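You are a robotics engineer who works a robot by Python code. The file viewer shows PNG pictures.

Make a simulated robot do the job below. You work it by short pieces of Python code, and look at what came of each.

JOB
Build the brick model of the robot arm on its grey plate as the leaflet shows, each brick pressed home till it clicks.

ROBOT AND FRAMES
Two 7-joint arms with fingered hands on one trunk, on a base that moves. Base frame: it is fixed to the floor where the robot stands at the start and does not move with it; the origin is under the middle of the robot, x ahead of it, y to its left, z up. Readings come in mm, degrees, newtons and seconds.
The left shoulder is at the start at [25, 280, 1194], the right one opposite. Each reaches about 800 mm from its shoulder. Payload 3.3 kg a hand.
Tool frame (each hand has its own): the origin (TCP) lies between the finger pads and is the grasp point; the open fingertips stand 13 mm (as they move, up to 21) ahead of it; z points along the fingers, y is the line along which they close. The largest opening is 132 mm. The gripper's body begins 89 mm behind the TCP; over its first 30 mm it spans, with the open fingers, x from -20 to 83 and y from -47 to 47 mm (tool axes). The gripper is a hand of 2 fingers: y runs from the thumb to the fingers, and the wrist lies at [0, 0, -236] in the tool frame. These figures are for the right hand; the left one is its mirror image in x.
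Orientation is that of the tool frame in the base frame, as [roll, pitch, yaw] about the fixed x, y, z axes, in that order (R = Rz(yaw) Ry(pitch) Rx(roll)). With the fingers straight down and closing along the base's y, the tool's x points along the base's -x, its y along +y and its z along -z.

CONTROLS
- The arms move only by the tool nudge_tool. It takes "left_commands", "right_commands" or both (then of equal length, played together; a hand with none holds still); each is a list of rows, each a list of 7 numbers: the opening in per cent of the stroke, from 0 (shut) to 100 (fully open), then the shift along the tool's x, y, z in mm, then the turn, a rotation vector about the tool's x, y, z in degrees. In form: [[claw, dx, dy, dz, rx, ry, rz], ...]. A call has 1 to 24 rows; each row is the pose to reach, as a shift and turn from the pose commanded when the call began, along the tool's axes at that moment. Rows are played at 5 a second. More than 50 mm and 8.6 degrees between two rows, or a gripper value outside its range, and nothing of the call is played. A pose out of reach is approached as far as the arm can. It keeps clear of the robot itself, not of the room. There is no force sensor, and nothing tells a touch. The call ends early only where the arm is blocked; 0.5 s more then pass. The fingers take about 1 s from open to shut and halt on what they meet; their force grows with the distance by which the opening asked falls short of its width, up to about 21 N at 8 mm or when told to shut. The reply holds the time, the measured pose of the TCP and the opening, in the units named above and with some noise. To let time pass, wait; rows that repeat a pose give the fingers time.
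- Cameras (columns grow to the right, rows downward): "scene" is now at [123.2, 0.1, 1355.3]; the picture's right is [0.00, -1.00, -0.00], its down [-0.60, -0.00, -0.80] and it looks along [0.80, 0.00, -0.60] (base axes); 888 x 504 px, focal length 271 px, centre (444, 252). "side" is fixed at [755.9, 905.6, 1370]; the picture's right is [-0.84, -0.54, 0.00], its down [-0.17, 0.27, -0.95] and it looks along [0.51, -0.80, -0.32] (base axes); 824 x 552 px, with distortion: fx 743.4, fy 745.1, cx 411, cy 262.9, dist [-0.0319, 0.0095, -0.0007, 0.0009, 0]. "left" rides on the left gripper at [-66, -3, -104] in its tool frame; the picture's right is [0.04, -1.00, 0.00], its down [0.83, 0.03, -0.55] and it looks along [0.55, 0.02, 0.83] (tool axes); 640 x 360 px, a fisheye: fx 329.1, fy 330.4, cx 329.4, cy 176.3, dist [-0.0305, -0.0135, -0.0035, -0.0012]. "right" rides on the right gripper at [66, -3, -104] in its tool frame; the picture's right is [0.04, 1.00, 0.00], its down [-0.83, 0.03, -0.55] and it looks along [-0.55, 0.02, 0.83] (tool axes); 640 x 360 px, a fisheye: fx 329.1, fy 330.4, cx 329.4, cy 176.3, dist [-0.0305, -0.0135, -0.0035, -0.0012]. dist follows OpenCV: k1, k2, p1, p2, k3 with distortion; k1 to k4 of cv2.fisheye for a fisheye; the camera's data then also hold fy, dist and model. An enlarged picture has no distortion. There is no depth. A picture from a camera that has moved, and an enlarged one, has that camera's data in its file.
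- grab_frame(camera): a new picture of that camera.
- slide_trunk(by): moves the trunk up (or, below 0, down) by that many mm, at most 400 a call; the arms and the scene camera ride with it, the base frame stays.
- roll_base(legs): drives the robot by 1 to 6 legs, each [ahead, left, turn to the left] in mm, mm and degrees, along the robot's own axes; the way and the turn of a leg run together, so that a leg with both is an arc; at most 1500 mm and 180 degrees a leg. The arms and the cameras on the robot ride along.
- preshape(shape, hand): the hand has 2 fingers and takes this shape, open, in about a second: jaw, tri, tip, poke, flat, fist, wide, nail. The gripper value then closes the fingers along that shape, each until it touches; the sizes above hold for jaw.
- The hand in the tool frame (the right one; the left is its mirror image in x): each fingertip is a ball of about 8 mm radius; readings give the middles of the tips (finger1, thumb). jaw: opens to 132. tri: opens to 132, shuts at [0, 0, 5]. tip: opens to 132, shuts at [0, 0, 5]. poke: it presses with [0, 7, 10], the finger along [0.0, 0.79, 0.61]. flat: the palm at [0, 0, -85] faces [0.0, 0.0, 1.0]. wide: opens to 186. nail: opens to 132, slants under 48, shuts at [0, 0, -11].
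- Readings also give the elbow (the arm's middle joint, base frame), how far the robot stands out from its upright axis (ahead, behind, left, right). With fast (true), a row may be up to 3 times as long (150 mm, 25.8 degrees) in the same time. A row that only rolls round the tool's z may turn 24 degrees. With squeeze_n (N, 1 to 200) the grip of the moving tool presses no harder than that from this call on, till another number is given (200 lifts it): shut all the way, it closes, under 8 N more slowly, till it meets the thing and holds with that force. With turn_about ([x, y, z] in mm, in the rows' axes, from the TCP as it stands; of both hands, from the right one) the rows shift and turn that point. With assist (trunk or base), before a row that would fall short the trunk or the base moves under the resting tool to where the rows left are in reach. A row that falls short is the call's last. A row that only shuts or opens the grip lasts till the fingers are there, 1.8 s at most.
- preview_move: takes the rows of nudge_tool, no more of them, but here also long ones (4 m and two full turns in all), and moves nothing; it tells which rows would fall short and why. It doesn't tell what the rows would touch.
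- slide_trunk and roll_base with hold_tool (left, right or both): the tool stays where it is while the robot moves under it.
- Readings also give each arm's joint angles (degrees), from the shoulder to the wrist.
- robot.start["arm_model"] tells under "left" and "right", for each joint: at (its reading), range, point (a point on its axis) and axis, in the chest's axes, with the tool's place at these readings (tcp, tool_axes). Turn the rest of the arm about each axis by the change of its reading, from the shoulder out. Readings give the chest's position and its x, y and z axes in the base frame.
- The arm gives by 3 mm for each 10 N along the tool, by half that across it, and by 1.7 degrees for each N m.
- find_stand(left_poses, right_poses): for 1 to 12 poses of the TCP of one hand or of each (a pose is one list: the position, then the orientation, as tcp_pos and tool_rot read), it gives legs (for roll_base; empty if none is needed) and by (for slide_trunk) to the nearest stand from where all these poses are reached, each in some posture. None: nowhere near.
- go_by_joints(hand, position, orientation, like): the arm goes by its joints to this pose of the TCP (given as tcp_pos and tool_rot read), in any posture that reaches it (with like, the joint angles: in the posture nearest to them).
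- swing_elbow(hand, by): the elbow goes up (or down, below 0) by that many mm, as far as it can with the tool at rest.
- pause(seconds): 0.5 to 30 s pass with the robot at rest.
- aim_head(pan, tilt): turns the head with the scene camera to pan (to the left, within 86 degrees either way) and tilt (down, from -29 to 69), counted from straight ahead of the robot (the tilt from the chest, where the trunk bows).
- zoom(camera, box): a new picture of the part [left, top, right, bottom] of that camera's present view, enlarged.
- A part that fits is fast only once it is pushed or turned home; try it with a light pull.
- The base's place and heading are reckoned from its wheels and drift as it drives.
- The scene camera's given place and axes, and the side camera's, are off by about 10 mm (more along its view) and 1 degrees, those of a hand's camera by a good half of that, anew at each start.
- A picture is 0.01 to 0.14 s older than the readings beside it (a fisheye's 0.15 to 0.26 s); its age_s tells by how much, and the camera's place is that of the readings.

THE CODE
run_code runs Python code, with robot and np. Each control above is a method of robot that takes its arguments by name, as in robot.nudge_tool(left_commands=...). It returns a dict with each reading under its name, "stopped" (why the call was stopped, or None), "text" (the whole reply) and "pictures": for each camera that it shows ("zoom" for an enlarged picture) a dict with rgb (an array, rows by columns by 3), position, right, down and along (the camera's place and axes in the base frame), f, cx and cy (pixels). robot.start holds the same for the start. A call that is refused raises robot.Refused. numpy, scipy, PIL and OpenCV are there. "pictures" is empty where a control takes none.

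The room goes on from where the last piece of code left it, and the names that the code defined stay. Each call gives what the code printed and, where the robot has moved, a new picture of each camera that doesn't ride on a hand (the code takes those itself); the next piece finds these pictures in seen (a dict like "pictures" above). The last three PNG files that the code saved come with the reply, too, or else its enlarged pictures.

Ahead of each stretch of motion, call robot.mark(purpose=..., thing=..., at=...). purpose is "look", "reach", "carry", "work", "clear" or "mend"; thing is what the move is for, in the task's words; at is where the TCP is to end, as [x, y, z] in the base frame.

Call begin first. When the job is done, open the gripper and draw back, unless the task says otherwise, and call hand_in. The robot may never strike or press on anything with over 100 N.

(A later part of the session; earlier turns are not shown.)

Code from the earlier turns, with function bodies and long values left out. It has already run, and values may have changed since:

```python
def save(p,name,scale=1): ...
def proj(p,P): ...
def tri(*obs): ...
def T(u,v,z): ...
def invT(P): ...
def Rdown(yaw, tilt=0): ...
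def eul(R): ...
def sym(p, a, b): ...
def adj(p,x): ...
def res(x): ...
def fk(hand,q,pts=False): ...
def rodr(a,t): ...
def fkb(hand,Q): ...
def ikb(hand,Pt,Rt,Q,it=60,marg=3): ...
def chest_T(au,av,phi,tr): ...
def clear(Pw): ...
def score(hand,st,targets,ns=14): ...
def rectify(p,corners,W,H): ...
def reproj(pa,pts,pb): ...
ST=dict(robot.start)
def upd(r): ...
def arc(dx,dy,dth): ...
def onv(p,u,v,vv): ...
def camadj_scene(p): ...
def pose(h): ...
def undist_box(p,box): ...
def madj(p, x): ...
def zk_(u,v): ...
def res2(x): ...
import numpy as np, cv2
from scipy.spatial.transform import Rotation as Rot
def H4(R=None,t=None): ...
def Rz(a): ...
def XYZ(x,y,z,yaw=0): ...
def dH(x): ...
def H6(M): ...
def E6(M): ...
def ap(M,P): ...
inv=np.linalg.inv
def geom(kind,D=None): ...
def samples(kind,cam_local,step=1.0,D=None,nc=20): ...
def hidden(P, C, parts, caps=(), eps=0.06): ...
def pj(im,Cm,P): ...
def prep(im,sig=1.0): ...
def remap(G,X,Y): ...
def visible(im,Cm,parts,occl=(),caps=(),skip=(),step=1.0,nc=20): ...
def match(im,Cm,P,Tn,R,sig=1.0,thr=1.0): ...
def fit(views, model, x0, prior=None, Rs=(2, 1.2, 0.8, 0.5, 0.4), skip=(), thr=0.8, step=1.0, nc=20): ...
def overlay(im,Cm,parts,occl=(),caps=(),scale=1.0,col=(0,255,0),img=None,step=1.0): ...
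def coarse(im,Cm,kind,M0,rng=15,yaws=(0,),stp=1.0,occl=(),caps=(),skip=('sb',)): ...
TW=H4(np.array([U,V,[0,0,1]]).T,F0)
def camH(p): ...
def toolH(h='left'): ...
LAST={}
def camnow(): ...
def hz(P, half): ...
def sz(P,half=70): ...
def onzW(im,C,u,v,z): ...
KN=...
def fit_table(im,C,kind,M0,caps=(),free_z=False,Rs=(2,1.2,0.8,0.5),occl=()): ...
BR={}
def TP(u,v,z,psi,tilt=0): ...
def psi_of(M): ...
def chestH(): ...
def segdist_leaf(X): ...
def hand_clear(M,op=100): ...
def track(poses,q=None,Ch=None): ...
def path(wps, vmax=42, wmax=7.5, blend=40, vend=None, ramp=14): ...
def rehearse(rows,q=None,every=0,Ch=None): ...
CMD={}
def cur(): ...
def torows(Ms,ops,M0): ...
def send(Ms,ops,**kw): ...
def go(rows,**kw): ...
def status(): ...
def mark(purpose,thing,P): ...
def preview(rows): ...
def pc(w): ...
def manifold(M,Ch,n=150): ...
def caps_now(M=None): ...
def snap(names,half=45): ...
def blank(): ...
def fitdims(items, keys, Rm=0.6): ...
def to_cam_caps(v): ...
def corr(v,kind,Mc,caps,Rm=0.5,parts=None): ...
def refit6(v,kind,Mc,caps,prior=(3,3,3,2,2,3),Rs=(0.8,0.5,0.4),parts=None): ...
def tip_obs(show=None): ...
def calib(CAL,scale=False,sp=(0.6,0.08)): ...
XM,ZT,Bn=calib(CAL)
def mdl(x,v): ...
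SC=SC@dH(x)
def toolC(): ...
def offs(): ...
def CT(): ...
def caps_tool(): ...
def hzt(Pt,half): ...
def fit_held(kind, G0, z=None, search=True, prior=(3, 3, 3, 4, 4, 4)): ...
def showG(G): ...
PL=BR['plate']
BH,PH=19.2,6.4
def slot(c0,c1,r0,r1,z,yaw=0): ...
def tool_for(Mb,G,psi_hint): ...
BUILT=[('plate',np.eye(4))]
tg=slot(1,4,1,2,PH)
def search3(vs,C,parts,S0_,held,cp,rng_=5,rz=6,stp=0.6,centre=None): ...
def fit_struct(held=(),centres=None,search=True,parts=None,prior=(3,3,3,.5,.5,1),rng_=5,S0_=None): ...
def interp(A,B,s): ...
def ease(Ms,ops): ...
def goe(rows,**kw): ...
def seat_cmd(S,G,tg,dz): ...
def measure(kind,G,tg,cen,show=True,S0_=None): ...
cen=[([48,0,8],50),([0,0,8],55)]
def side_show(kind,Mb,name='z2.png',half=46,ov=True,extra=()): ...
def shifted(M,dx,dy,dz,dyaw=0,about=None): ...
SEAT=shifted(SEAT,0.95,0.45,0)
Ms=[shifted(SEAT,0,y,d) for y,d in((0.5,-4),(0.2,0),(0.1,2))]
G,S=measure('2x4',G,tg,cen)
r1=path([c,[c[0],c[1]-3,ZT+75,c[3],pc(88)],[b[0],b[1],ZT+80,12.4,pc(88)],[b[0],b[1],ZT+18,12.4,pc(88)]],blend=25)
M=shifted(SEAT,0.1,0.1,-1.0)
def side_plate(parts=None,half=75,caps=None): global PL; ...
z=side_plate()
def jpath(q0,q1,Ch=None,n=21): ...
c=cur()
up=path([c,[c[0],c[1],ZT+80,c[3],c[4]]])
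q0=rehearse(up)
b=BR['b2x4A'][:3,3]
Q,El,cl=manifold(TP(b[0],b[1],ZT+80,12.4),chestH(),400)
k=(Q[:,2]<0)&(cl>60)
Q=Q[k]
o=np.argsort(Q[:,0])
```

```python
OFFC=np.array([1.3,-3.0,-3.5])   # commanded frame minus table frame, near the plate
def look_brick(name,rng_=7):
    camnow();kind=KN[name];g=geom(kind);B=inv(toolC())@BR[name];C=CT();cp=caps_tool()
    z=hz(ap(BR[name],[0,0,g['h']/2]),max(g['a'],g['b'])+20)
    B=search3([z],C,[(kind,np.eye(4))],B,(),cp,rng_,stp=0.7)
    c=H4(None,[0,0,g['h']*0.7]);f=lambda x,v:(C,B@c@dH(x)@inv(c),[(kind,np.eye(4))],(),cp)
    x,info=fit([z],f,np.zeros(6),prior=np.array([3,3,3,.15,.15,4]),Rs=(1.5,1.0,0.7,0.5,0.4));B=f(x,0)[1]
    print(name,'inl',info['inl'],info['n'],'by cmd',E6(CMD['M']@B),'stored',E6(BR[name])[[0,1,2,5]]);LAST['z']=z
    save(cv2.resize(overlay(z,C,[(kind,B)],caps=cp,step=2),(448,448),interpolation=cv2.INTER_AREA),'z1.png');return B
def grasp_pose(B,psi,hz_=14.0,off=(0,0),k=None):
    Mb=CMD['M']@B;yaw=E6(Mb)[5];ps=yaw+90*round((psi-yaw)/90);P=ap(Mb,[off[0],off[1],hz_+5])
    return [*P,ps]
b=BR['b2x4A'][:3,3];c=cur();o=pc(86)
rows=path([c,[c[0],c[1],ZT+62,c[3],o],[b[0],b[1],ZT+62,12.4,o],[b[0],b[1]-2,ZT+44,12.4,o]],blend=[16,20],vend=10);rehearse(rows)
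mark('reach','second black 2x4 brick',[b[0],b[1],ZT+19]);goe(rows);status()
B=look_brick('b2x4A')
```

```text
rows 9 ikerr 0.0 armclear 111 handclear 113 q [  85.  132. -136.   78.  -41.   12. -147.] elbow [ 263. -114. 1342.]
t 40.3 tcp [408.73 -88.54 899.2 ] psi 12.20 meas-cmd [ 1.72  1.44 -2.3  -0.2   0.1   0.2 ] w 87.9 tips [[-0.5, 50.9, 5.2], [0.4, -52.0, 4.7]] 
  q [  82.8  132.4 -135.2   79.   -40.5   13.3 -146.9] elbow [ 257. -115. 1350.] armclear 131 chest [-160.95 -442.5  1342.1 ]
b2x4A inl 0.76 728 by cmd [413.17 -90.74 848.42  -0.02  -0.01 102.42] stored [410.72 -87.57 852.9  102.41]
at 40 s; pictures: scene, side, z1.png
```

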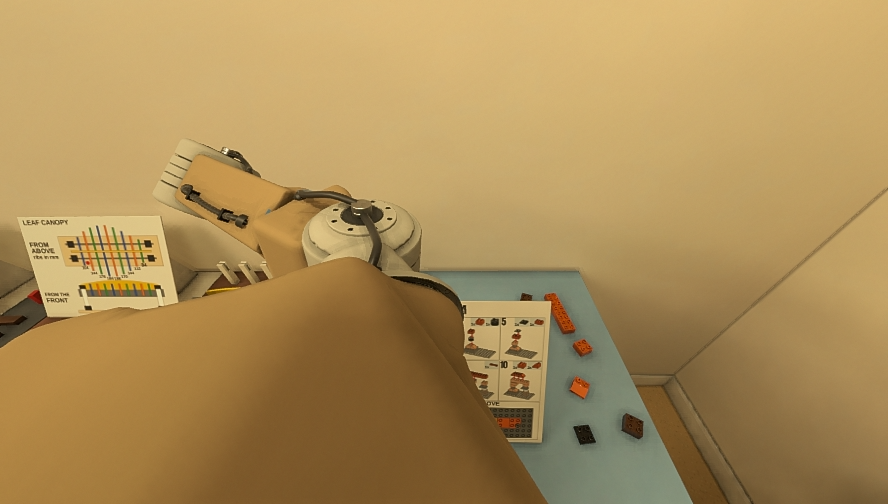

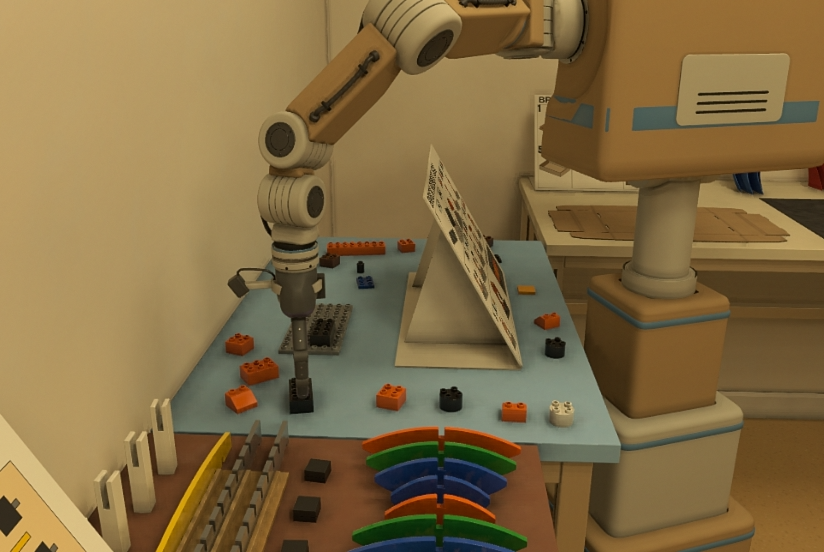

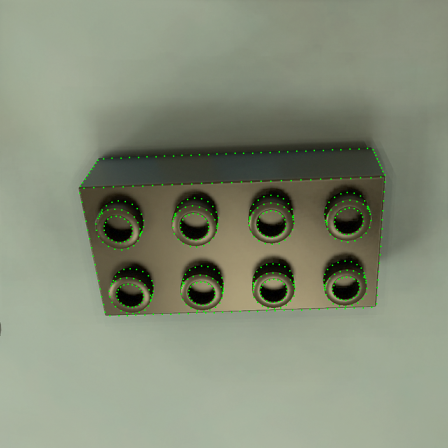

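```python
def do_grasp(name,B,psi,hz_=15.0,off=(0,0),thing=None,sq=None):
    gp=grasp_pose(B,psi,hz_,off);c=cur();o=c[4]
    rows=path([c,[gp[0],gp[1],gp[2]+0.55*(c[2]-gp[2]),gp[3],o],gp+[o]],vmax=14,ramp=9,vend=4,blend=5)
    mark('reach',thing or name,gp);kw={} if sq is None else dict(squeeze_n=sq)
    Mb=CMD['M']@B;go(np.vstack([rows,gp+[0,0]]),**kw);status();camnow()
    G0=inv(CMD['M'])@Mb;G0[1,3]=np.mean(ST['left_fingertips'],0)[1]
    G,info,z=fit_held(KN[name],G0);print('held',showG(G),info['inl'],info['n']);LAST['z']=z;return G
def PLc(): return H4(None,OFFC)@PL
def hover_pose(G,tg,psi,dz=9,off=(0,0)):
    Tt,k=tool_for(PLc()@tg,G,psi);tg2=tg@XYZ(0,0,0,90*k);P=Tt[:3,3]+PL[:3,:3]@[off[0],off[1],dz];ps=psi_of(Tt);ps+=360*round((psi-ps)/360)
    # upright hand, brick's bottom middle kept over the seat
    M=TP(*P,ps);P=P+(ap(PLc()@tg,[0,0,0])+PL[:3,:3]@[off[0],off[1],dz]-ap(M,G[:3,3]));return [*P,ps,0],tg2
G=do_grasp('b2x4A',B,12.4,thing='second black 2x4 brick')
hv,tg=hover_pose(G,slot(1,4,3,4,PH),0,dz=9,off=(0,-3.5));c=cur();print(hv)
rows=path([c,[c[0],c[1],ZT+62,c[3],0],[hv[0],hv[1],ZT+62,hv[3],0],hv],blend=[20,12],vend=7);rehearse(rows)
mark('carry','second black 2x4 brick',hv);goe(rows);status()
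G,S=measure('2x4',G,tg,cen)
def show_hand(kind,name='z1.png'): save(np.hstack([overlay(v,CT(),[(k,S@m) for k,m in BUILT]+[(kind,G)],caps=caps_tool(),step=2) for v in LAST['vs']]),name,0.75)
show_hand('2x4')
```

```text
t 43.2 tcp [411.25 -89.15 870.9 ] psi 12.30 meas-cmd [ 1.52  1.97 -2.48 -0.2   0.2   0.12] w 57.3 tips [[0.1, 34.9, 5.1], [0.2, -38.9, 3.8]] 
  q [  89.7  130.  -142.5   73.5  -38.3   13.3 -147.7] elbow [ 269. -121. 1322.] armclear 116 chest [-160.86 -442.55 1342.1 ]
held pos [-0.02 -3.   18.54] tilt [-0.1   0.01 -0.3 ] 0.78 637
[np.float64(448.22987694013835), np.float64(-281.17559738868863), np.float64(883.34114463637), np.float64(0.3235508019761304), 0]
rows 10 ikerr 0.0 armclear 113 handclear 79 q [  83.  110. -129.   94.  -44.   -0. -127.] elbow [ 344. -189. 1334.]
t 45.9 tcp [ 446.39 -280.05  885.  ] psi 0.40 meas-cmd [ 1.84  1.14 -1.66  0.    0.1  -0.08] w 57.2 tips [[0.1, 34.9, 5.1], [0.2, -38.9, 3.8]] 
  q [  83.9  112.  -129.1   94.2  -45.1   -0.6 -128.3] elbow [ 335. -185. 1335.] armclear 115 chest [-161.24 -443.02 1342.9 ]
held pos [-0.03 -2.44 18.31] tilt [-0.34  0.38  0.  ] 0.81 640 | struct 0.8 1906 by cmd [ 429.37 -333.39  849.42    0.02   -0.04   90.48] by reading [ 429.84 -331.66  852.76]
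  brick rel. to seat [ 1.62 -3.31  9.18  0.37 -0.3  -0.15]
at 46 s; pictures: scene, side, z1.png
```

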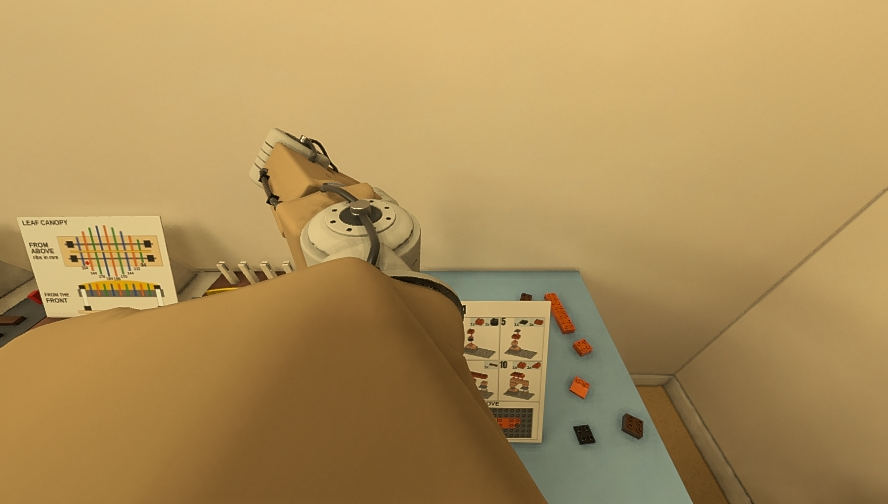

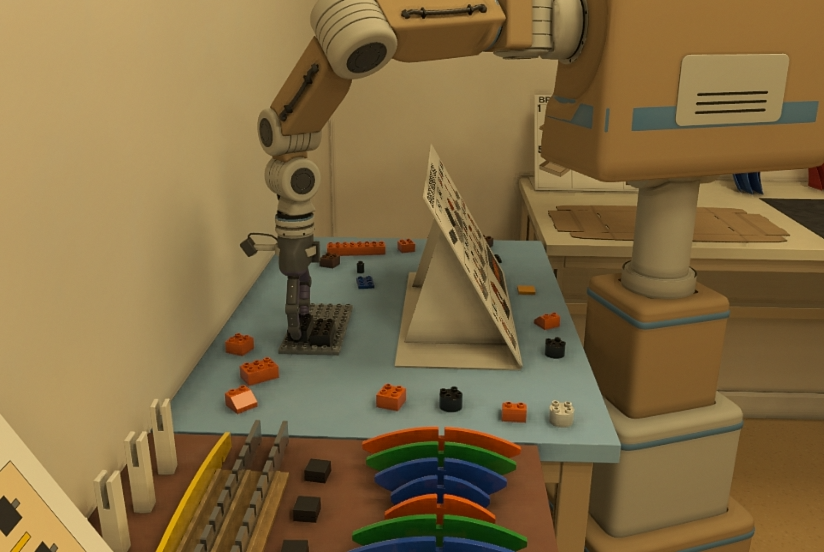

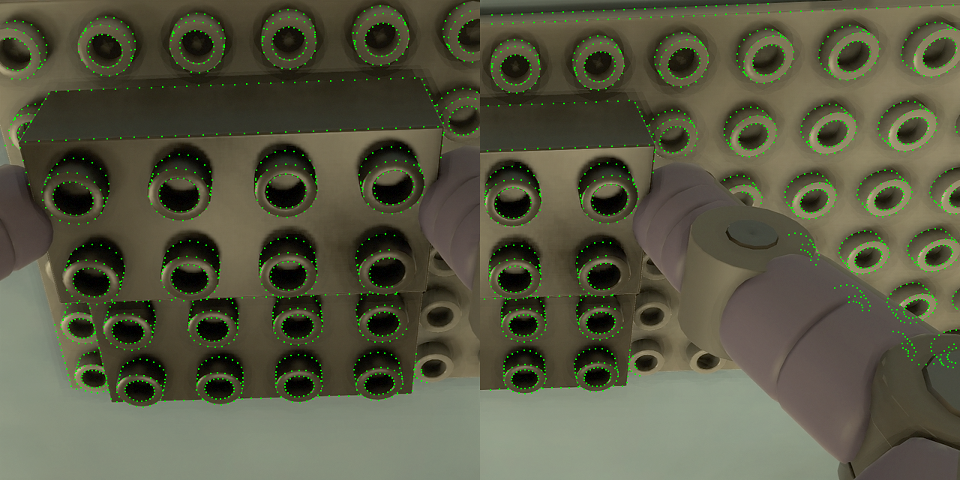

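```python
def caps_now(M=None):
    M=toolC() if M is None else M;out=[]
    for t in ST['left_fingertips']:
        t=np.array(t,float);s=1 if t[1]>np.mean(ST['left_fingertips'],0)[1] else -1;a=abs(t[1])
        k1=np.array([0,s*(a*0.75+16),t[2]-16]);k2=np.array([0,s*(a*0.42+30),-47])
        out+=[(ap(M,t),ap(M,k1),10),(ap(M,k1),ap(M,k2),14.5),(ap(M,k2),ap(M,[0,s*28,-90]),17)]
    return out
def joint(kind,G,S,tg,zh,vs):
    global PL
    zsd=sz(ap(PL@tg,[0,0,0]),60);C=CT();cp=caps_tool();cS=H4(None,tg[:3,3]);cG=H4(None,[0,0,geom(kind)['h']*.7]);PL0=PL.copy();one=[(kind,np.eye(4))]
    def un(x): return S@cS@dH(x[:6])@inv(cS),G@cG@dH(x[6:12])@inv(cG),H4(None,[x[12],x[13],x[15]])@PL0@XYZ(0,0,0,x[14])
    cw=[(ap(PL0@inv(S),a),ap(PL0@inv(S),b_),r) for a,b_,r in cp];oS=[(k,S@m) for k,m in BUILT];oW=[(k,PL0@m) for k,m in BUILT]
    def mdl(x,v):
        S1,G1,P1=un(x);r=v['role']
        if r=='hs': return C,S1,BUILT,[(kind,G1)],cp
        if r=='hg': return C,G1,one,oS,cp
        if r=='ss': return SC,P1,BUILT,[(kind,P1@inv(S1)@G1)],cw
        return SC,P1@inv(S1)@G1,one,oW,cw
    prep(zsd);views=[dict(v,role='hs') for v in vs]+[dict(zh,role='hg'),dict(zsd,role='ss'),dict(zsd,role='sg')]
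    x,info=fit(views,mdl,np.zeros(16),prior=np.array([1,1,1,.4,.4,.4,1,1,1,1,1,1,3,3,1,.3]),Rs=(1.0,0.6,0.4,0.3),nc=16,step=1.2)
    S1,G1,P1=un(x);PL=H4(None,[0,0,-x[15]])@P1;LAST['zsd']=zsd;LAST['P1']=P1
    rel=E6(inv(tg)@inv(S1)@G1);d=inv(S1)@G1;print('  JOINT rel (plate axes) xyz',d[:3,3]-tg[:3,3],'tilt/yaw',np.degrees(Rot.from_matrix(d[:3,:3]@tg[:3,:3].T).as_rotvec()),'inl',info['inl'],'dPL',x[12:16]);return G1,S1
def measure(kind,G,tg,cen,S0_=None,jt=True):
    camnow();G,i1,z=fit_held(kind,G);S,i2,vs=fit_struct([(kind,G)],cen,S0_=S0_);d=inv(S)@G
    print('held',showG(G),i1['inl'],i1['n'],'| struct',i2['inl'],i2['n'],'by cmd',E6(CMD['M']@S),'hand-only rel',d[:3,3]-tg[:3,3])
    LAST.update(vs=vs,z=z)
    return joint(kind,G,S,tg,z,vs) if jt else (G,S)
def side_show(kind,Mb,name='z2.png',half=46,ov=True,sc=1.6):
    z=sz(ap(PL@Mb,[0,0,8]),half);cp=[(ap(PL@inv(S),a),ap(PL@inv(S),b_),r) for a,b_,r in caps_tool()]
    img=(255*(z['rgb']/255.)**0.6).astype(np.uint8)
    if ov: img=overlay(z,SC,[(kind,PL@Mb)],[(k,PL@m) for k,m in BUILT],caps=cp,step=3,img=img)
    save(img[110:440,210:610],name,sc);return z
G,S=joint('2x4',G,S,tg,LAST['z'],LAST['vs'])
SEAT=seat_cmd(S,G,tg,0)
Ms=[shifted(SEAT,0,y,d) for y,d in((-1.0,7.5),(-0.2,6.2),(0,5.2),(0,4.2),(0,3.2))]
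mark('carry','second black 2x4 brick',Ms[-1][:3,3]);send(*ease(Ms,[0]*len(Ms)));status()
G,S=measure('2x4',G,tg,cen);z=side_show('2x4',tg)
```

```text
JOINT rel (plate axes) xyz [ 1.63 -3.31  9.08] tilt/yaw [ 0.29 -0.27 -0.15] inl 0.83 dPL [ 0.03  0.01  0.   -0.04]
t 47.6 tcp [ 443.41 -280.45  879.7 ] psi 0.40 meas-cmd [ 1.39  2.29 -2.27  0.03 -0.01  0.07] w 57.2 tips [[0.1, 34.9, 5.1], [0.2, -38.9, 3.8]] 
  q [  84.4  112.  -131.    95.   -43.    -1.5 -127.9] elbow [ 335. -184. 1336.] armclear 120 chest [-161.5  -442.87 1342.9 ]
held pos [ 0.12 -2.24 18.35] tilt [-0.57  0.5   0.05] 0.79 680 | struct 0.84 1973 by cmd [ 429.34 -333.25  848.98    0.16   -0.21   90.59] hand-only rel [0.05 0.05 3.6 ]
  JOINT rel (plate axes) xyz [0.01 0.04 3.62] tilt/yaw [ 0.03  0.06 -0.06] inl 0.83 dPL [-0.26 -0.29  0.01 -0.03]
at 48 s; pictures: scene, side, z2.png
```

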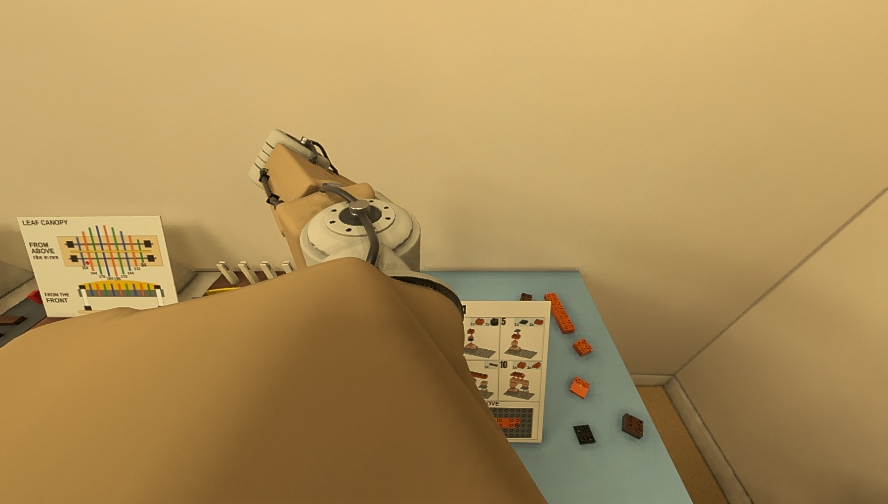

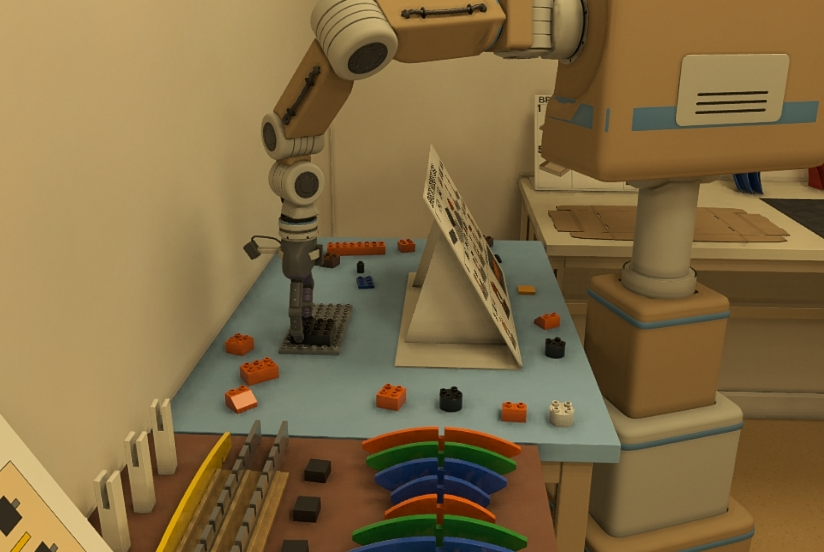

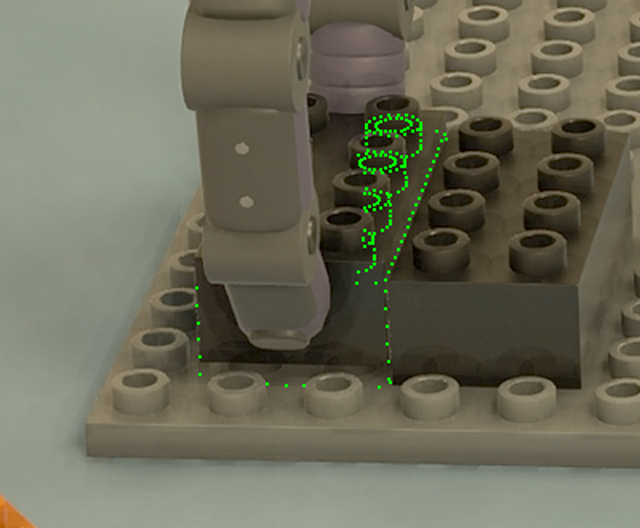

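```python
def press(depth,thing,start=2.0,side=(0,0),stp=2.2):
    ds=np.linspace(start,-depth,int(np.ceil((start+depth)/stp))+1)
    Ms=[shifted(SEAT,side[0]*s,side[1]*s,d) for s,d in zip(np.linspace(0,1,len(ds)),ds)]
    mark('work',thing,Ms[-1][:3,3]);send(*ease(Ms,[CMD['op']]*len(Ms)));status()
press(8,'second black 2x4 brick',side=(0,0.3))
G,S=measure('2x4',G,tg,cen);z=side_show('2x4',tg)
```

```text
t 49.5 tcp [ 443.47 -283.    876.2 ] psi 0.50 meas-cmd [ 1.01 -0.3  -9.96  0.03 -0.21 -0.03] w 57.4 tips [[0.1, 35.1, 4.3], [0.3, -37.9, 3.7]] 
  q [  84.9  110.7 -133.5   93.8  -40.9   -1.1 -127.5] elbow [ 339. -192. 1328.] armclear 121 chest [-162.75 -443.67 1342.6 ]
held pos [ 0.62 -1.57 16.95] tilt [-0.54  1.07 -0.03] 0.69 678 | struct 0.83 1975 by cmd [ 428.98 -332.54  843.27    0.39   -0.27   90.55] hand-only rel [ 0.03  0.55 -0.49]
  JOINT rel (plate axes) xyz [0.01 0.08 0.03] tilt/yaw [ 0.21 -0.08 -0.06] inl 0.82 dPL [ 0.01 -0.04 -0.01 -0.  ]
at 50 s; pictures: scene, side, z2.png
```

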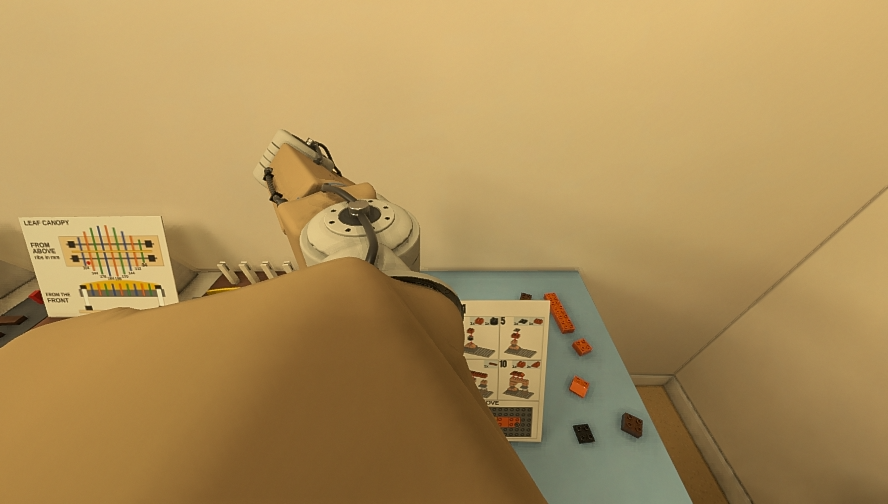

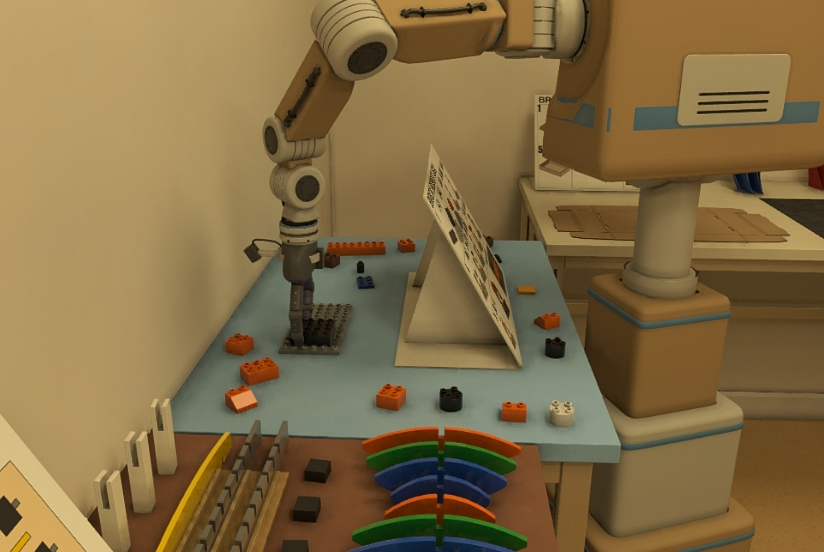

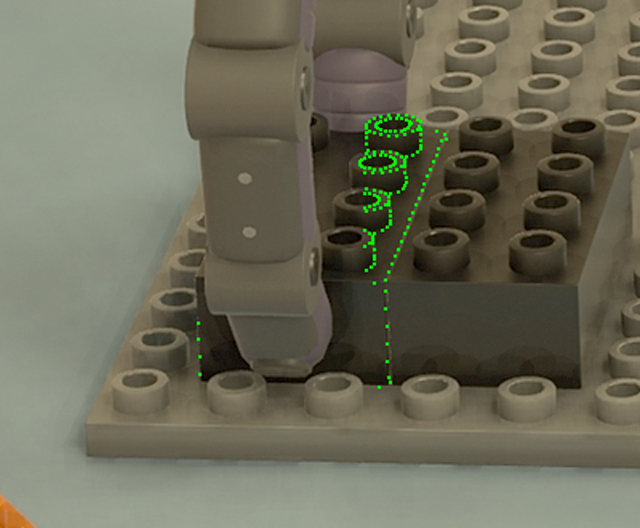

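```python
def release(kind,thing,w,lift,back=1.2):
    # ease the press off, open, rise straight
    o=pc(w);M=shifted(SEAT,0,0,-back);mid=interp(CMD['M'],M,0.55)
    mark('clear',thing,shifted(SEAT,0,0,lift)[:3,3]);send([mid,M,M],[CMD['op'],CMD['op'],o]);BUILT.append((kind,tg.copy()))
release('2x4','second black 2x4 brick',82,60);status()
c=cur();o=pc(58)
a=BR['slopeA'][:3,3];b=BR['slopeB'][:3,3]
rB=path([c,[c[0],c[1],ZT+70,c[3],c[4]],[380,-85,ZT+80,50,o],[b[0],b[1],ZT+70,86,o],[b[0],b[1],ZT+40,86,o]],blend=[20,80,20]);rehearse(rB,every=3);preview(rB)
rA=path([c,[c[0],c[1],ZT+70,c[3],c[4]],[a[0],a[1],ZT+70,135,o],[a[0],a[1],ZT+15,135,o]],blend=[20,20]);rehearse(rA,every=3);preview(rA)
for zz in (90,120):
  q0=rehearse(path([c,[c[0],c[1],ZT+zz,c[3],c[4]]]))
  for nm,M in (('A',TP(a[0],a[1],ZT+zz,135)),('via',TP(340,-75,ZT+zz,70))):
    Q,El,cl=manifold(M,chestH(),400);k=(Q[:,2]<0)&(cl>50)&(Q[:,0]<30);Q=Q[k];o_=np.argsort(Q[:,0])
    for i in o_[np.linspace(0,len(o_)-1,5).astype(int)]:
        j=jpath(q0,Q[i]);print(zz,nm,np.round(Q[i]),{a_:round(float(x)) for a_,x in j.items() if a_!='X'})
blank()
```

```text
t 51.1 tcp [ 442.89 -281.18  875.  ] psi 0.40 meas-cmd [ 1.93  1.56 -1.97  0.13 -0.01  0.07] w 81.9 tips [[-0.3, 50.1, 4.5], [0.4, -49.8, 4.2]] 
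  q [  84.4  111.1 -132.8   94.4  -41.2   -1.2 -127.5] elbow [ 339. -188. 1334.] armclear 120 chest [-160.44 -443.24 1342.3 ]
rows 17 ikerr 89.5 armclear 31 handclear 74 q [  71.  146. -146.  116.  -41.   -7.  -66.] elbow [ 197.  -89. 1396.]
    [ 445. -283.  886.    0.] [  83.  111. -129.   95.  -45.   -2. -127.] 0 117
    [ 427. -228.  926.   14.] [  80.  125. -119.  100.  -53.   -1. -122.] 0 129
    [ 399. -144.  930.   35.] [  81.  137. -122.   96.  -51.    3. -117.] 0 112
    [331. -84. 931.  56.] [  72.  146. -133.  100.  -36.    6. -102.] 0 94
    [214. -73. 927.  73.] [  63.  146. -146.  113.  -23.   -0.  -83.] 30 63
    [121. -67. 906.  86.] [  68.  146. -146.  118.  -38.   -7.  -65.] 86 35
preview: left hand would fall short: row 12, 13, 14, 15, 16, 17 (row 12: joint 2, 3 at its end (1 is at the shoulder); short by 12.0 mm and 1.0 degrees; another posture of the arm reaches the last pose; with assist the robot looks for a place from which the rows are in reach)
rows 22 ikerr 6.7 armclear 69 handclear 79 q [ 125.  119. -146.   22.  -63.   14.  -60.] elbow [ 324. -188. 1249.]
    [ 445. -283.  887.    0.] [  83.  112. -128.   96.  -45.   -2. -127.] 0 117
    [ 450. -259.  923.   16.] [  82.  119. -118.   97.  -54.   -0. -117.] 0 112
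    [ 457. -223.  923.   38.] [  85.  122. -120.   91.  -56.    2. -103.] 0 106
    [ 465. -188.  923.   61.] [  89.  124. -121.   83.  -58.    4.  -89.] 0 100
    [ 472. -153.  923.   83.] [  92.  126. -121.   74.  -61.    7.  -77.] 0 92
    [ 480. -117.  923.  106.] [  96.  125. -122.   61.  -64.    9.  -65.] 0 84
    [487. -82. 923. 128.] [ 102.  122. -127.   44.  -66.   14.  -55.] 0 74
    [490. -71. 868. 135.] [ 125.  119. -146.   22.  -63.   14.  -60.] 7 78
preview: every row is in reach
rows 4 ikerr 0.0 armclear 116 handclear 82 q [  79.  118. -111.  102.  -58.   -1. -127.] elbow [ 323. -164. 1354.]
90 A [-64.  85. -84.  45.  64.  21.  61.] {'dev': 131, 'zmin': 912, 'arm': 46, 'hand': -41, 'tilt': 19}
90 A [-61.  85. -88.  44.  65.  20.  61.] {'dev': 131, 'zmin': 914, 'arm': 46, 'hand': -42, 'tilt': 19}
90 A [ -52.   84. -100.   42.   67.   18.   64.] {'dev': 130, 'zmin': 921, 'arm': 48, 'hand': -46, 'tilt': 21}
90 A [ -31.   80. -138.   31.   77.    4.   77.] {'dev': 143, 'zmin': 917, 'arm': 51, 'hand': -72, 'tilt': 31}
90 A [ -30.   78. -145.   28.   79.   -1.   81.] {'dev': 157, 'zmin': 916, 'arm': 49, 'hand': -84, 'tilt': 35}
90 via [-64.  93. -91.  94.  64.  -1. -41.] {'dev': 68, 'zmin': 887, 'arm': 89, 'hand': 66, 'tilt': 9}
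90 via [-60.  93. -94.  94.  64.  -1. -41.] {'dev': 68, 'zmin': 887, 'arm': 89, 'hand': 68, 'tilt': 9}
90 via [ -35.   93. -117.   94.   62.    0.  -42.] {'dev': 66, 'zmin': 886, 'arm': 89, 'hand': 77, 'tilt': 7}
90 via [  -7.   95. -142.   95.   58.    2.  -44.] {'dev': 66, 'zmin': 880, 'arm': 85, 'hand': 82, 'tilt': 4}
90 via [  -3.   95. -145.   95.   58.    3.  -44.] {'dev': 66, 'zmin': 879, 'arm': 84, 'hand': 82, 'tilt': 4}
rows 5 ikerr 0.0 armclear 116 handclear 82 q [  77.  121. -103.  105.  -65.    0. -126.] elbow [ 315. -156. 1364.]
120 A [-64.  87. -95.  45.  74.  14.  66.] {'dev': 140, 'zmin': 941, 'arm': 46, 'hand': -54, 'tilt': 22}
120 A [ -59.   87. -100.   44.   74.   14.   66.] {'dev': 138, 'zmin': 943, 'arm': 48, 'hand': -54, 'tilt': 23}
120 A [ -36.   86. -129.   41.   78.    9.   70.] {'dev': 129, 'zmin': 935, 'arm': 56, 'hand': -54, 'tilt': 26}
120 A [ -28.   84. -143.   37.   81.    3.   74.] {'dev': 131, 'zmin': 929, 'arm': 60, 'hand': -60, 'tilt': 30}
120 A [ -27.   84. -145.   37.   81.    2.   75.] {'dev': 132, 'zmin': 928, 'arm': 60, 'hand': -61, 'tilt': 30}
120 via [-64.  95. -97.  97.  71.  -0. -41.] {'dev': 79, 'zmin': 901, 'arm': 91, 'hand': 69, 'tilt': 8}
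120 via [-62.  95. -99.  97.  71.   0. -42.] {'dev': 79, 'zmin': 901, 'arm': 91, 'hand': 69, 'tilt': 7}
120 via [ -39.   96. -119.   97.   68.    2.  -43.] {'dev': 77, 'zmin': 900, 'arm': 90, 'hand': 77, 'tilt': 5}
120 via [ -11.   99. -140.   98.   61.    5.  -45.] {'dev': 77, 'zmin': 897, 'arm': 86, 'hand': 82, 'tilt': 3}
120 via [  -3.  101. -145.   99.   57.    6.  -47.] {'dev': 76, 'zmin': 897, 'arm': 85, 'hand': 82, 'tilt': 2}
at 51 s; pictures: scene, side
```

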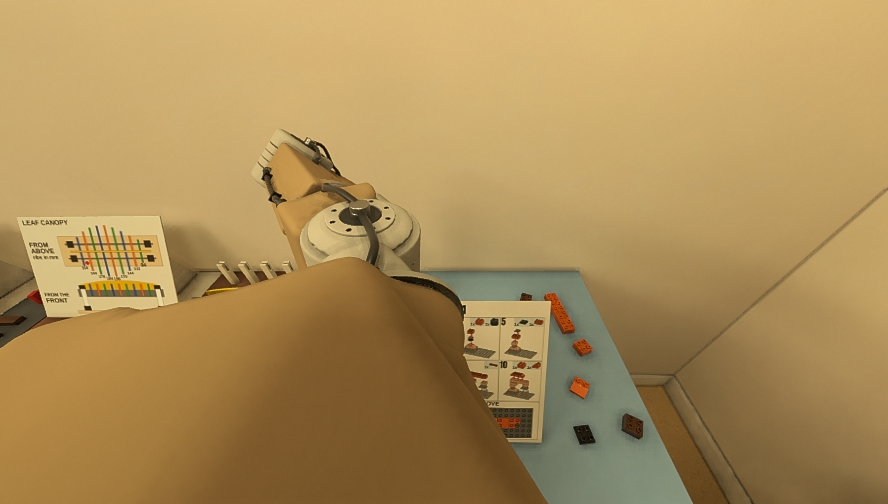

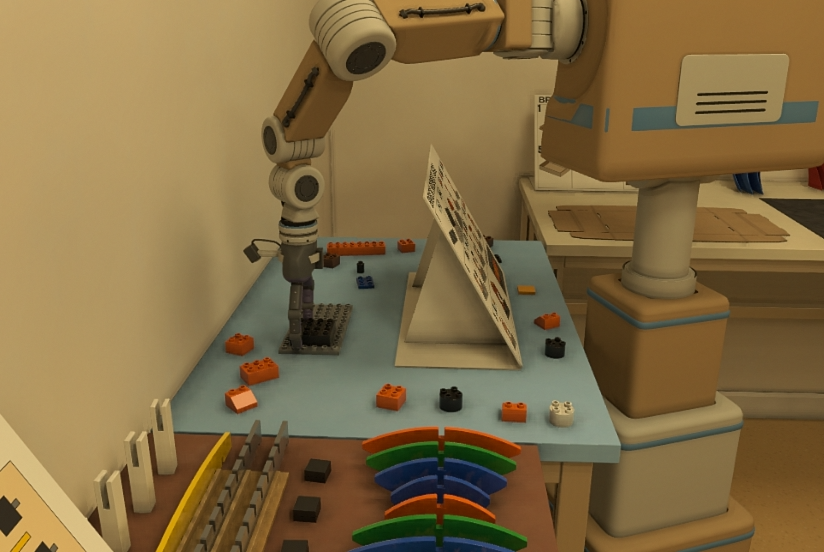

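```python
q0=rehearse(path([c,[c[0],c[1],ZT+100,c[3],c[4]]]))
for P,ps in (((425,-200,ZT+110),35),((400,-140,ZT+110),50),((370,-95,ZT+110),60)):
    Q,El,cl=manifold(TP(*P,ps),chestH(),400);k=(Q[:,2]<0)&(cl>50)&(Q[:,0]<20);Q=Q[k];o_=np.argsort(Q[:,0])
    for i in o_[np.linspace(0,len(o_)-1,4).astype(int)]:
        j=jpath(q0,Q[i]);print(P,np.round(Q[i]),{a_:round(float(x)) for a_,x in j.items() if a_!='X'},'mid',np.round(j['X'][10]))
        rehearse(path([[*P,ps,o],[310,-75,ZT+90,70,o],[b[0],b[1],ZT+70,86,o],[b[0],b[1],ZT+15,86,o]],blend=[60,20]),Q[i])
```

```text
rows 4 ikerr 0.0 armclear 116 handclear 82 q [  78.  119. -108.  103.  -61.   -1. -127.] elbow [ 320. -161. 1358.]
(425, -200, np.float64(962.9007563699992)) [-64. 117. -79. 102.  54.   4. -60.] {'dev': 75, 'zmin': 953, 'arm': 116, 'hand': 52, 'tilt': 13} mid [ 504. -214.  971.]
rows 13 ikerr 0.0 armclear 78 handclear 78 q [-59.  61. -91. 102.  66. -20. -61.] elbow [ 285. -146. 1256.]
(425, -200, np.float64(962.9007563699992)) [-59. 117. -80. 103.  51.   5. -61.] {'dev': 69, 'zmin': 953, 'arm': 116, 'hand': 55, 'tilt': 12} mid [ 499. -216.  969.]
rows 13 ikerr 0.0 armclear 75 handclear 78 q [-57.  61. -93. 101.  67. -20. -60.] elbow [ 286. -148. 1252.]
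(425, -200, np.float64(962.9007563699992)) [-29. 116. -91. 105.  31.  10. -69.] {'dev': 39, 'zmin': 952, 'arm': 116, 'hand': 72, 'tilt': 7} mid [ 471. -226.  955.]
rows 13 ikerr 0.0 armclear 50 handclear 78 q [ -43.   59. -113.  100.   76.  -25.  -57.] elbow [ 288. -163. 1225.]
(425, -200, np.float64(962.9007563699992)) [  15.  119. -105.  106.   -1.   13.  -83.] {'dev': 13, 'zmin': 947, 'arm': 116, 'hand': 82, 'tilt': 2} mid [ 442. -237.  948.]
rows 13 ikerr 97.8 armclear 27 handclear 78 q [  78.  146. -146.  111.  -47.   -7.  -67.] elbow [ 195.  -84. 1369.]
(400, -140, np.float64(962.9007563699992)) [-64. 107. -86.  98.  60.   3. -51.] {'dev': 65, 'zmin': 938, 'arm': 116, 'hand': 61, 'tilt': 11} mid [ 487. -207.  941.]
rows 11 ikerr 0.0 armclear 78 handclear 78 q [-59.  61. -91. 102.  66. -20. -61.] elbow [ 285. -146. 1256.]
(400, -140, np.float64(962.9007563699992)) [-42. 108. -98. 100.  51.   7. -55.] {'dev': 50, 'zmin': 934, 'arm': 116, 'hand': 72, 'tilt': 8} mid [ 468. -208.  934.]
rows 11 ikerr 0.0 armclear 56 handclear 78 q [ -46.   60. -110.  100.   74.  -24.  -57.] elbow [ 288. -161. 1230.]
(400, -140, np.float64(962.9007563699992)) [ -19.  110. -111.  101.   39.   10.  -60.] {'dev': 38, 'zmin': 929, 'arm': 116, 'hand': 80, 'tilt': 5} mid [ 449. -210.  929.]
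rows 11 ikerr 0.0 armclear 51 handclear 78 q [ -44.   59. -113.  100.   75.  -25.  -57.] elbow [ 288. -163. 1226.]
(400, -140, np.float64(962.9007563699992)) [  15.  117. -123.  103.   14.   14.  -71.] {'dev': 29, 'zmin': 929, 'arm': 116, 'hand': 82, 'tilt': 1} mid [ 427. -214.  929.]
rows 11 ikerr 97.8 armclear 27 handclear 78 q [  78.  146. -146.  111.  -47.   -7.  -67.] elbow [ 195.  -84. 1369.]
(370, -95, np.float64(962.9007563699992)) [-64.  99. -92.  95.  66.   2. -46.] {'dev': 68, 'zmin': 912, 'arm': 109, 'hand': 65, 'tilt': 10} mid [ 472. -202.  916.]
rows 10 ikerr 0.0 armclear 78 handclear 78 q [-59.  61. -91. 102.  66. -20. -61.] elbow [ 285. -146. 1256.]
(370, -95, np.float64(962.9007563699992)) [-62.  99. -93.  95.  65.   2. -46.] {'dev': 67, 'zmin': 912, 'arm': 109, 'hand': 66, 'tilt': 9} mid [ 470. -202.  916.]
rows 10 ikerr 0.0 armclear 77 handclear 78 q [-58.  61. -91. 102.  67. -20. -60.] elbow [ 286. -147. 1254.]
(370, -95, np.float64(962.9007563699992)) [  -7.  104. -132.   98.   48.    9.  -54.] {'dev': 55, 'zmin': 906, 'arm': 103, 'hand': 82, 'tilt': 3} mid [ 429. -196.  906.]
rows 10 ikerr 0.0 armclear 51 handclear 78 q [ -44.   59. -113.  100.   75.  -25.  -57.] elbow [ 288. -163. 1226.]
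(370, -95, np.float64(962.9007563699992)) [  19.  114. -140.  100.   28.   14.  -63.] {'dev': 47, 'zmin': 910, 'arm': 102, 'hand': 82, 'tilt': 1} mid [ 411. -198.  910.]
rows 10 ikerr 0.0 armclear 51 handclear 78 q [ -44.   59. -113.  100.   75.  -25.  -57.] elbow [ 288. -163. 1226.]
at 51 s; pictures: none, as the robot has not moved
```

```python
def byj(M,like,psi):
    Mb=TW@M;r=upd(robot.go_by_joints(hand='left',position=[float(x) for x in Mb[:3,3]],orientation=[float(x) for x in E6(Mb)[3:]],like=[float(x) for x in like]))
    extra=[l for l in r['text'].split('\n') if not l.startswith(('clock','left_','right_','trunk','robot x','stands','chest','head','left joints allow'))]
    if extra: print('!!',extra)
    CMD.update(M=M.copy(),psi=psi);status()
c=cur();o=pc(58)
go(path([c,[c[0],c[1],ZT+50,c[3],c[4]],[c[0]-3,c[1]+10,ZT+100,c[3]+3,o]],blend=10,vend=25))
mark('reach','first orange slope',[b[0],b[1],ZT+19])
byj(TP(400,-140,ZT+110,50),[-45,108,-96,100,52,7,-55],50)
rows=path([cur(),[310,-75,ZT+90,70,o],[b[0]+2,b[1]-3,ZT+70,86,o],[b[0]+2,b[1]-3,ZT+15,86,o]],blend=[60,20]);rehearse(rows,every=2);preview(rows)
```

```text
t 56.1 tcp [ 400.97 -141.37  963.5 ] psi 50.10 meas-cmd [ 0.42 -1.62 -0.6  -0.2  -0.3  -0.1 ] w 58.0 tips [[-0.2, 36.6, 4.8], [0.3, -37.4, 4.1]] 
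  q [ -40.5  107.4 -100.3   99.5   50.8    6.9  -55.9] elbow [ 386. -303. 1394.] armclear 125 chest [-161.31 -443.55 1341.4 ]
rows 11 ikerr 0.0 armclear 53 handclear 78 q [ -44.   60. -112.  101.   75.  -24.  -57.] elbow [ 290. -164. 1228.]
    [ 390. -133.  961.   52.] [ -40.  106. -101.  100.   52.    6.  -55.] 0 119
    [338. -97. 949.  63.] [ -41.   98. -109.  101.   60.    0.  -51.] 0 96
    [266. -74. 938.  74.] [ -43.   87. -114.  105.   69.   -8.  -52.] 0 83
    [189. -72. 930.  80.] [ -47.   75. -116.  110.   78.  -15.  -60.] 0 96
    [123. -70. 906.  86.] [ -48.   62. -114.  107.   82.  -21.  -63.] 0 72
    [123. -70. 868.  86.] [ -44.   60. -112.  101.   75.  -24.  -57.] 0 53
preview: every row is in reach
at 56 s; pictures: scene, side
```

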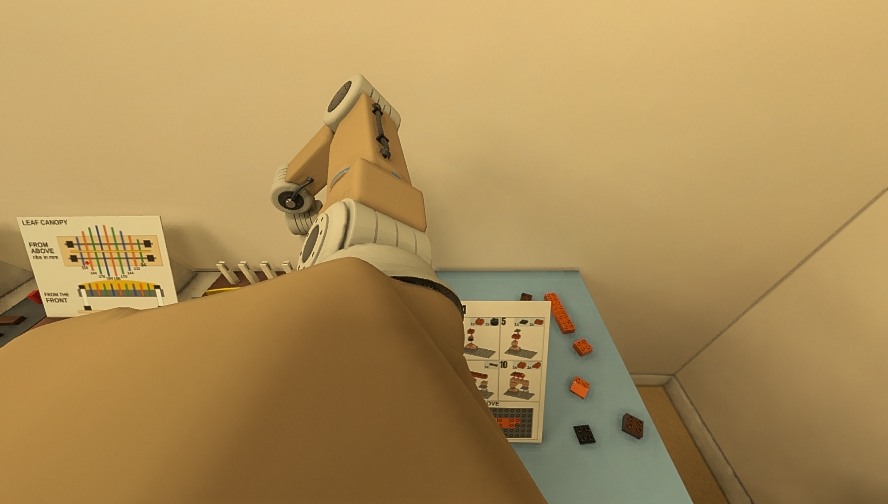

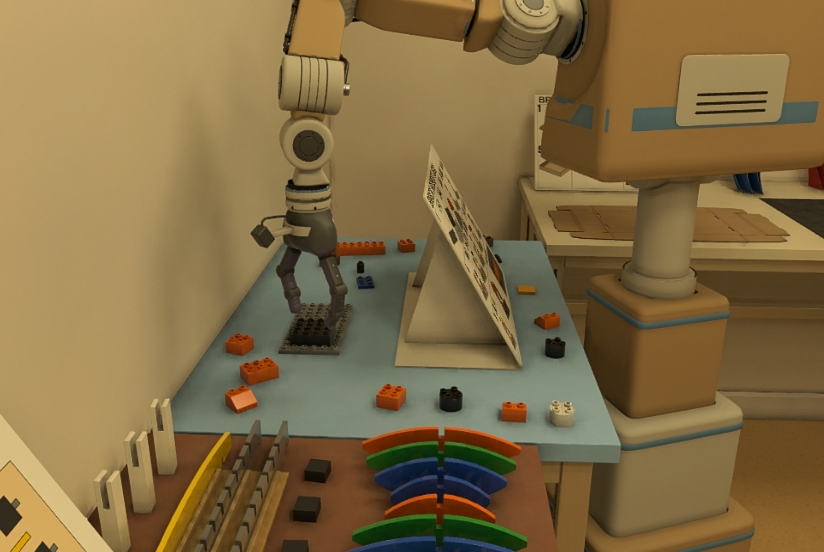

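```python
o=pc(45)
rows=path([cur(),[310,-75,ZT+90,70,o],[b[0]+1,b[1]-1,ZT+70,86,o],[b[0]+1,b[1]-1,ZT+48,86,o]],blend=[60,20],vend=10)
goe(rows);status();B=look_brick('slopeB')
z=sz([100,-65,ZT+45],70);Tl=BR['slopeB']@inv(B);img=(255*(z['rgb']/255.)**0.7).astype(np.uint8)
for y in range(-60,61,10):
    for zz in range(-60,21,10): u,v=pj(z,SC,ap(Tl,[[0,y,zz]]))[0];cv2.circle(img,(int(u),int(v)),2,(0,255,0) if y and zz else (255,0,0),-1)
save(img,'z2.png')
```

```text
t 59.6 tcp [121.54 -66.99 900.9 ] psi 85.90 meas-cmd [-0.58  0.24  0.   -0.1  -0.2   0.1 ] w 43.3 tips [[-0.4, 31.3, 6.8], [0.7, -30.6, 5.5]] 
  q [ -50.9   62.  -108.6  105.1   78.2  -21.1  -61.8] elbow [ 292. -162. 1252.] armclear 77 chest [-162.67 -442.91 1345.3 ]
slopeB inl 0.69 326 by cmd [122.17 -65.81 851.57  -0.01  -0.47 -94.24] stored [120.74 -66.59 852.9  -94.19]
at 60 s; pictures: scene, side, z1.png, z2.png
```

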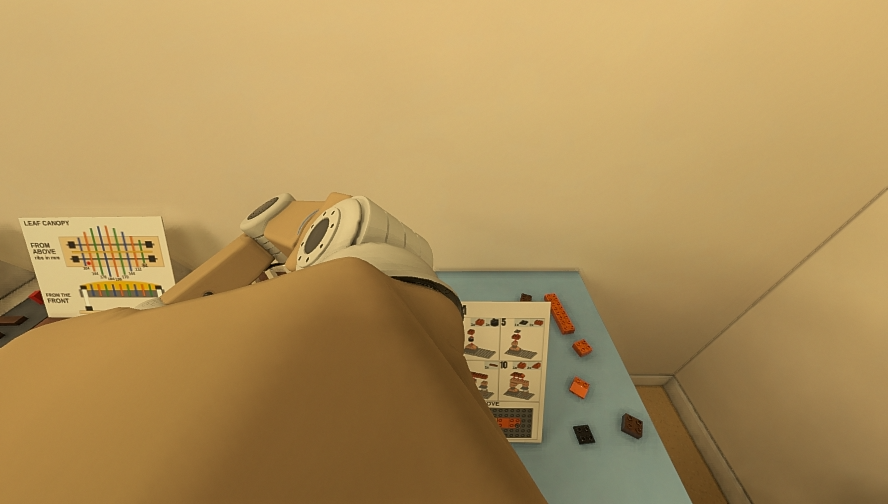

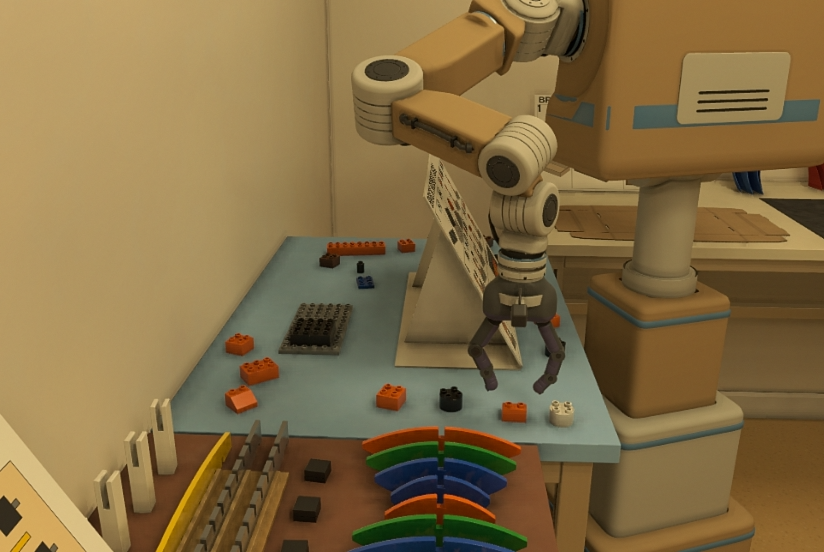

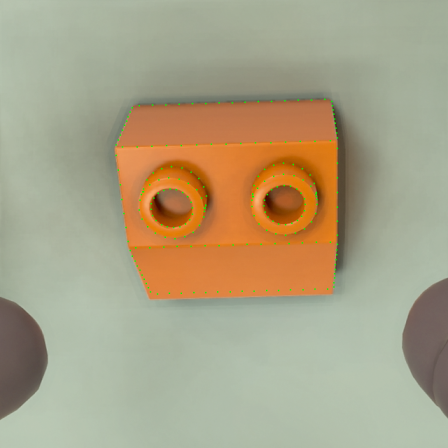

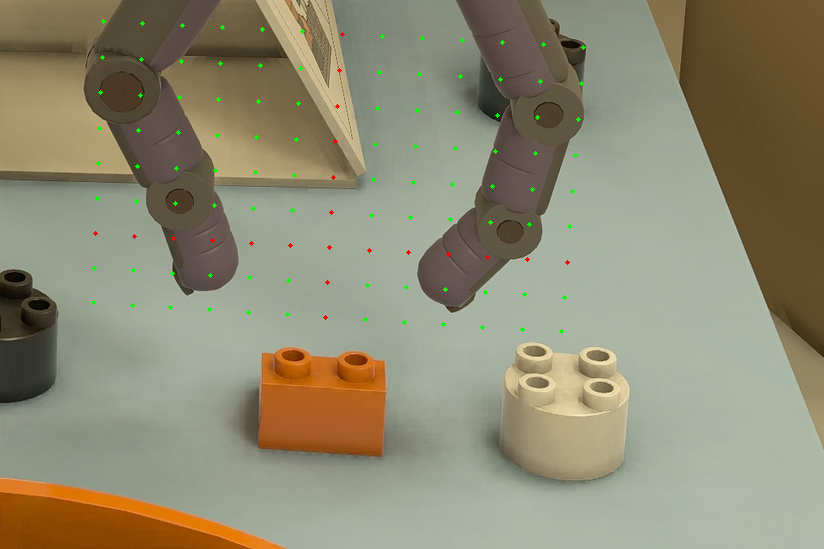

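```python
def do_grasp(name,B,psi,hz_=15.5,off=(0,0),thing=None,sq=None,w=None):
    gp=grasp_pose(B,psi,hz_,off);c=cur();o=c[4] if w is None else pc(w);c[4]=o
    rows=path([c,[gp[0],gp[1],gp[2]+0.55*(c[2]-gp[2]),gp[3],o],gp+[o]],vmax=14,ramp=9,vend=4,blend=5)
    mark('reach',thing or name,gp);kw={} if sq is None else dict(squeeze_n=sq)
    Mb=CMD['M']@B;go(np.vstack([rows,gp+[0,0]]),**kw);status();camnow()
    G0=inv(CMD['M'])@Mb;G0[1,3]=np.mean(ST['left_fingertips'],0)[1]
    G,info,z=fit_held(KN[name],G0);print('held',showG(G),info['inl'],info['n']);LAST['z']=z
    save(cv2.resize(overlay(z,CT(),[(KN[name],G)],caps=caps_tool(),step=2),(448,448),interpolation=cv2.INTER_AREA),'z1.png');return G
# slope frame: +x is the falling side (-v), +y is +u here
G=do_grasp('slopeB',B,86,off=(-1.8,2.0),thing='first orange slope',w=40.5)
z=sz([100,-65,ZT+25],50);save(overlay(z,SC,[('rnd',BR['white'])],step=3)[60:480,130:700],'z2.png')
```

```text
t 61.8 tcp [123.1  -64.42 873.1 ] psi 85.50 meas-cmd [ 0.52  1.18 -1.05 -0.1  -0.    0.26] w 27.2 tips [[0.1, 21.0, 4.8], [-0.5, -20.7, 4.6]] 
  q [ -48.3   60.3 -106.9   99.4   72.6  -22.3  -56.8] elbow [ 287. -161. 1240.] armclear 65 chest [-162.67 -442.91 1345.3 ]
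held pos [ 2.19 -0.47 19.87] tilt [ 0.4   0.47 -0.15] 0.65 274
at 62 s; pictures: scene, side, z1.png, z2.png
```

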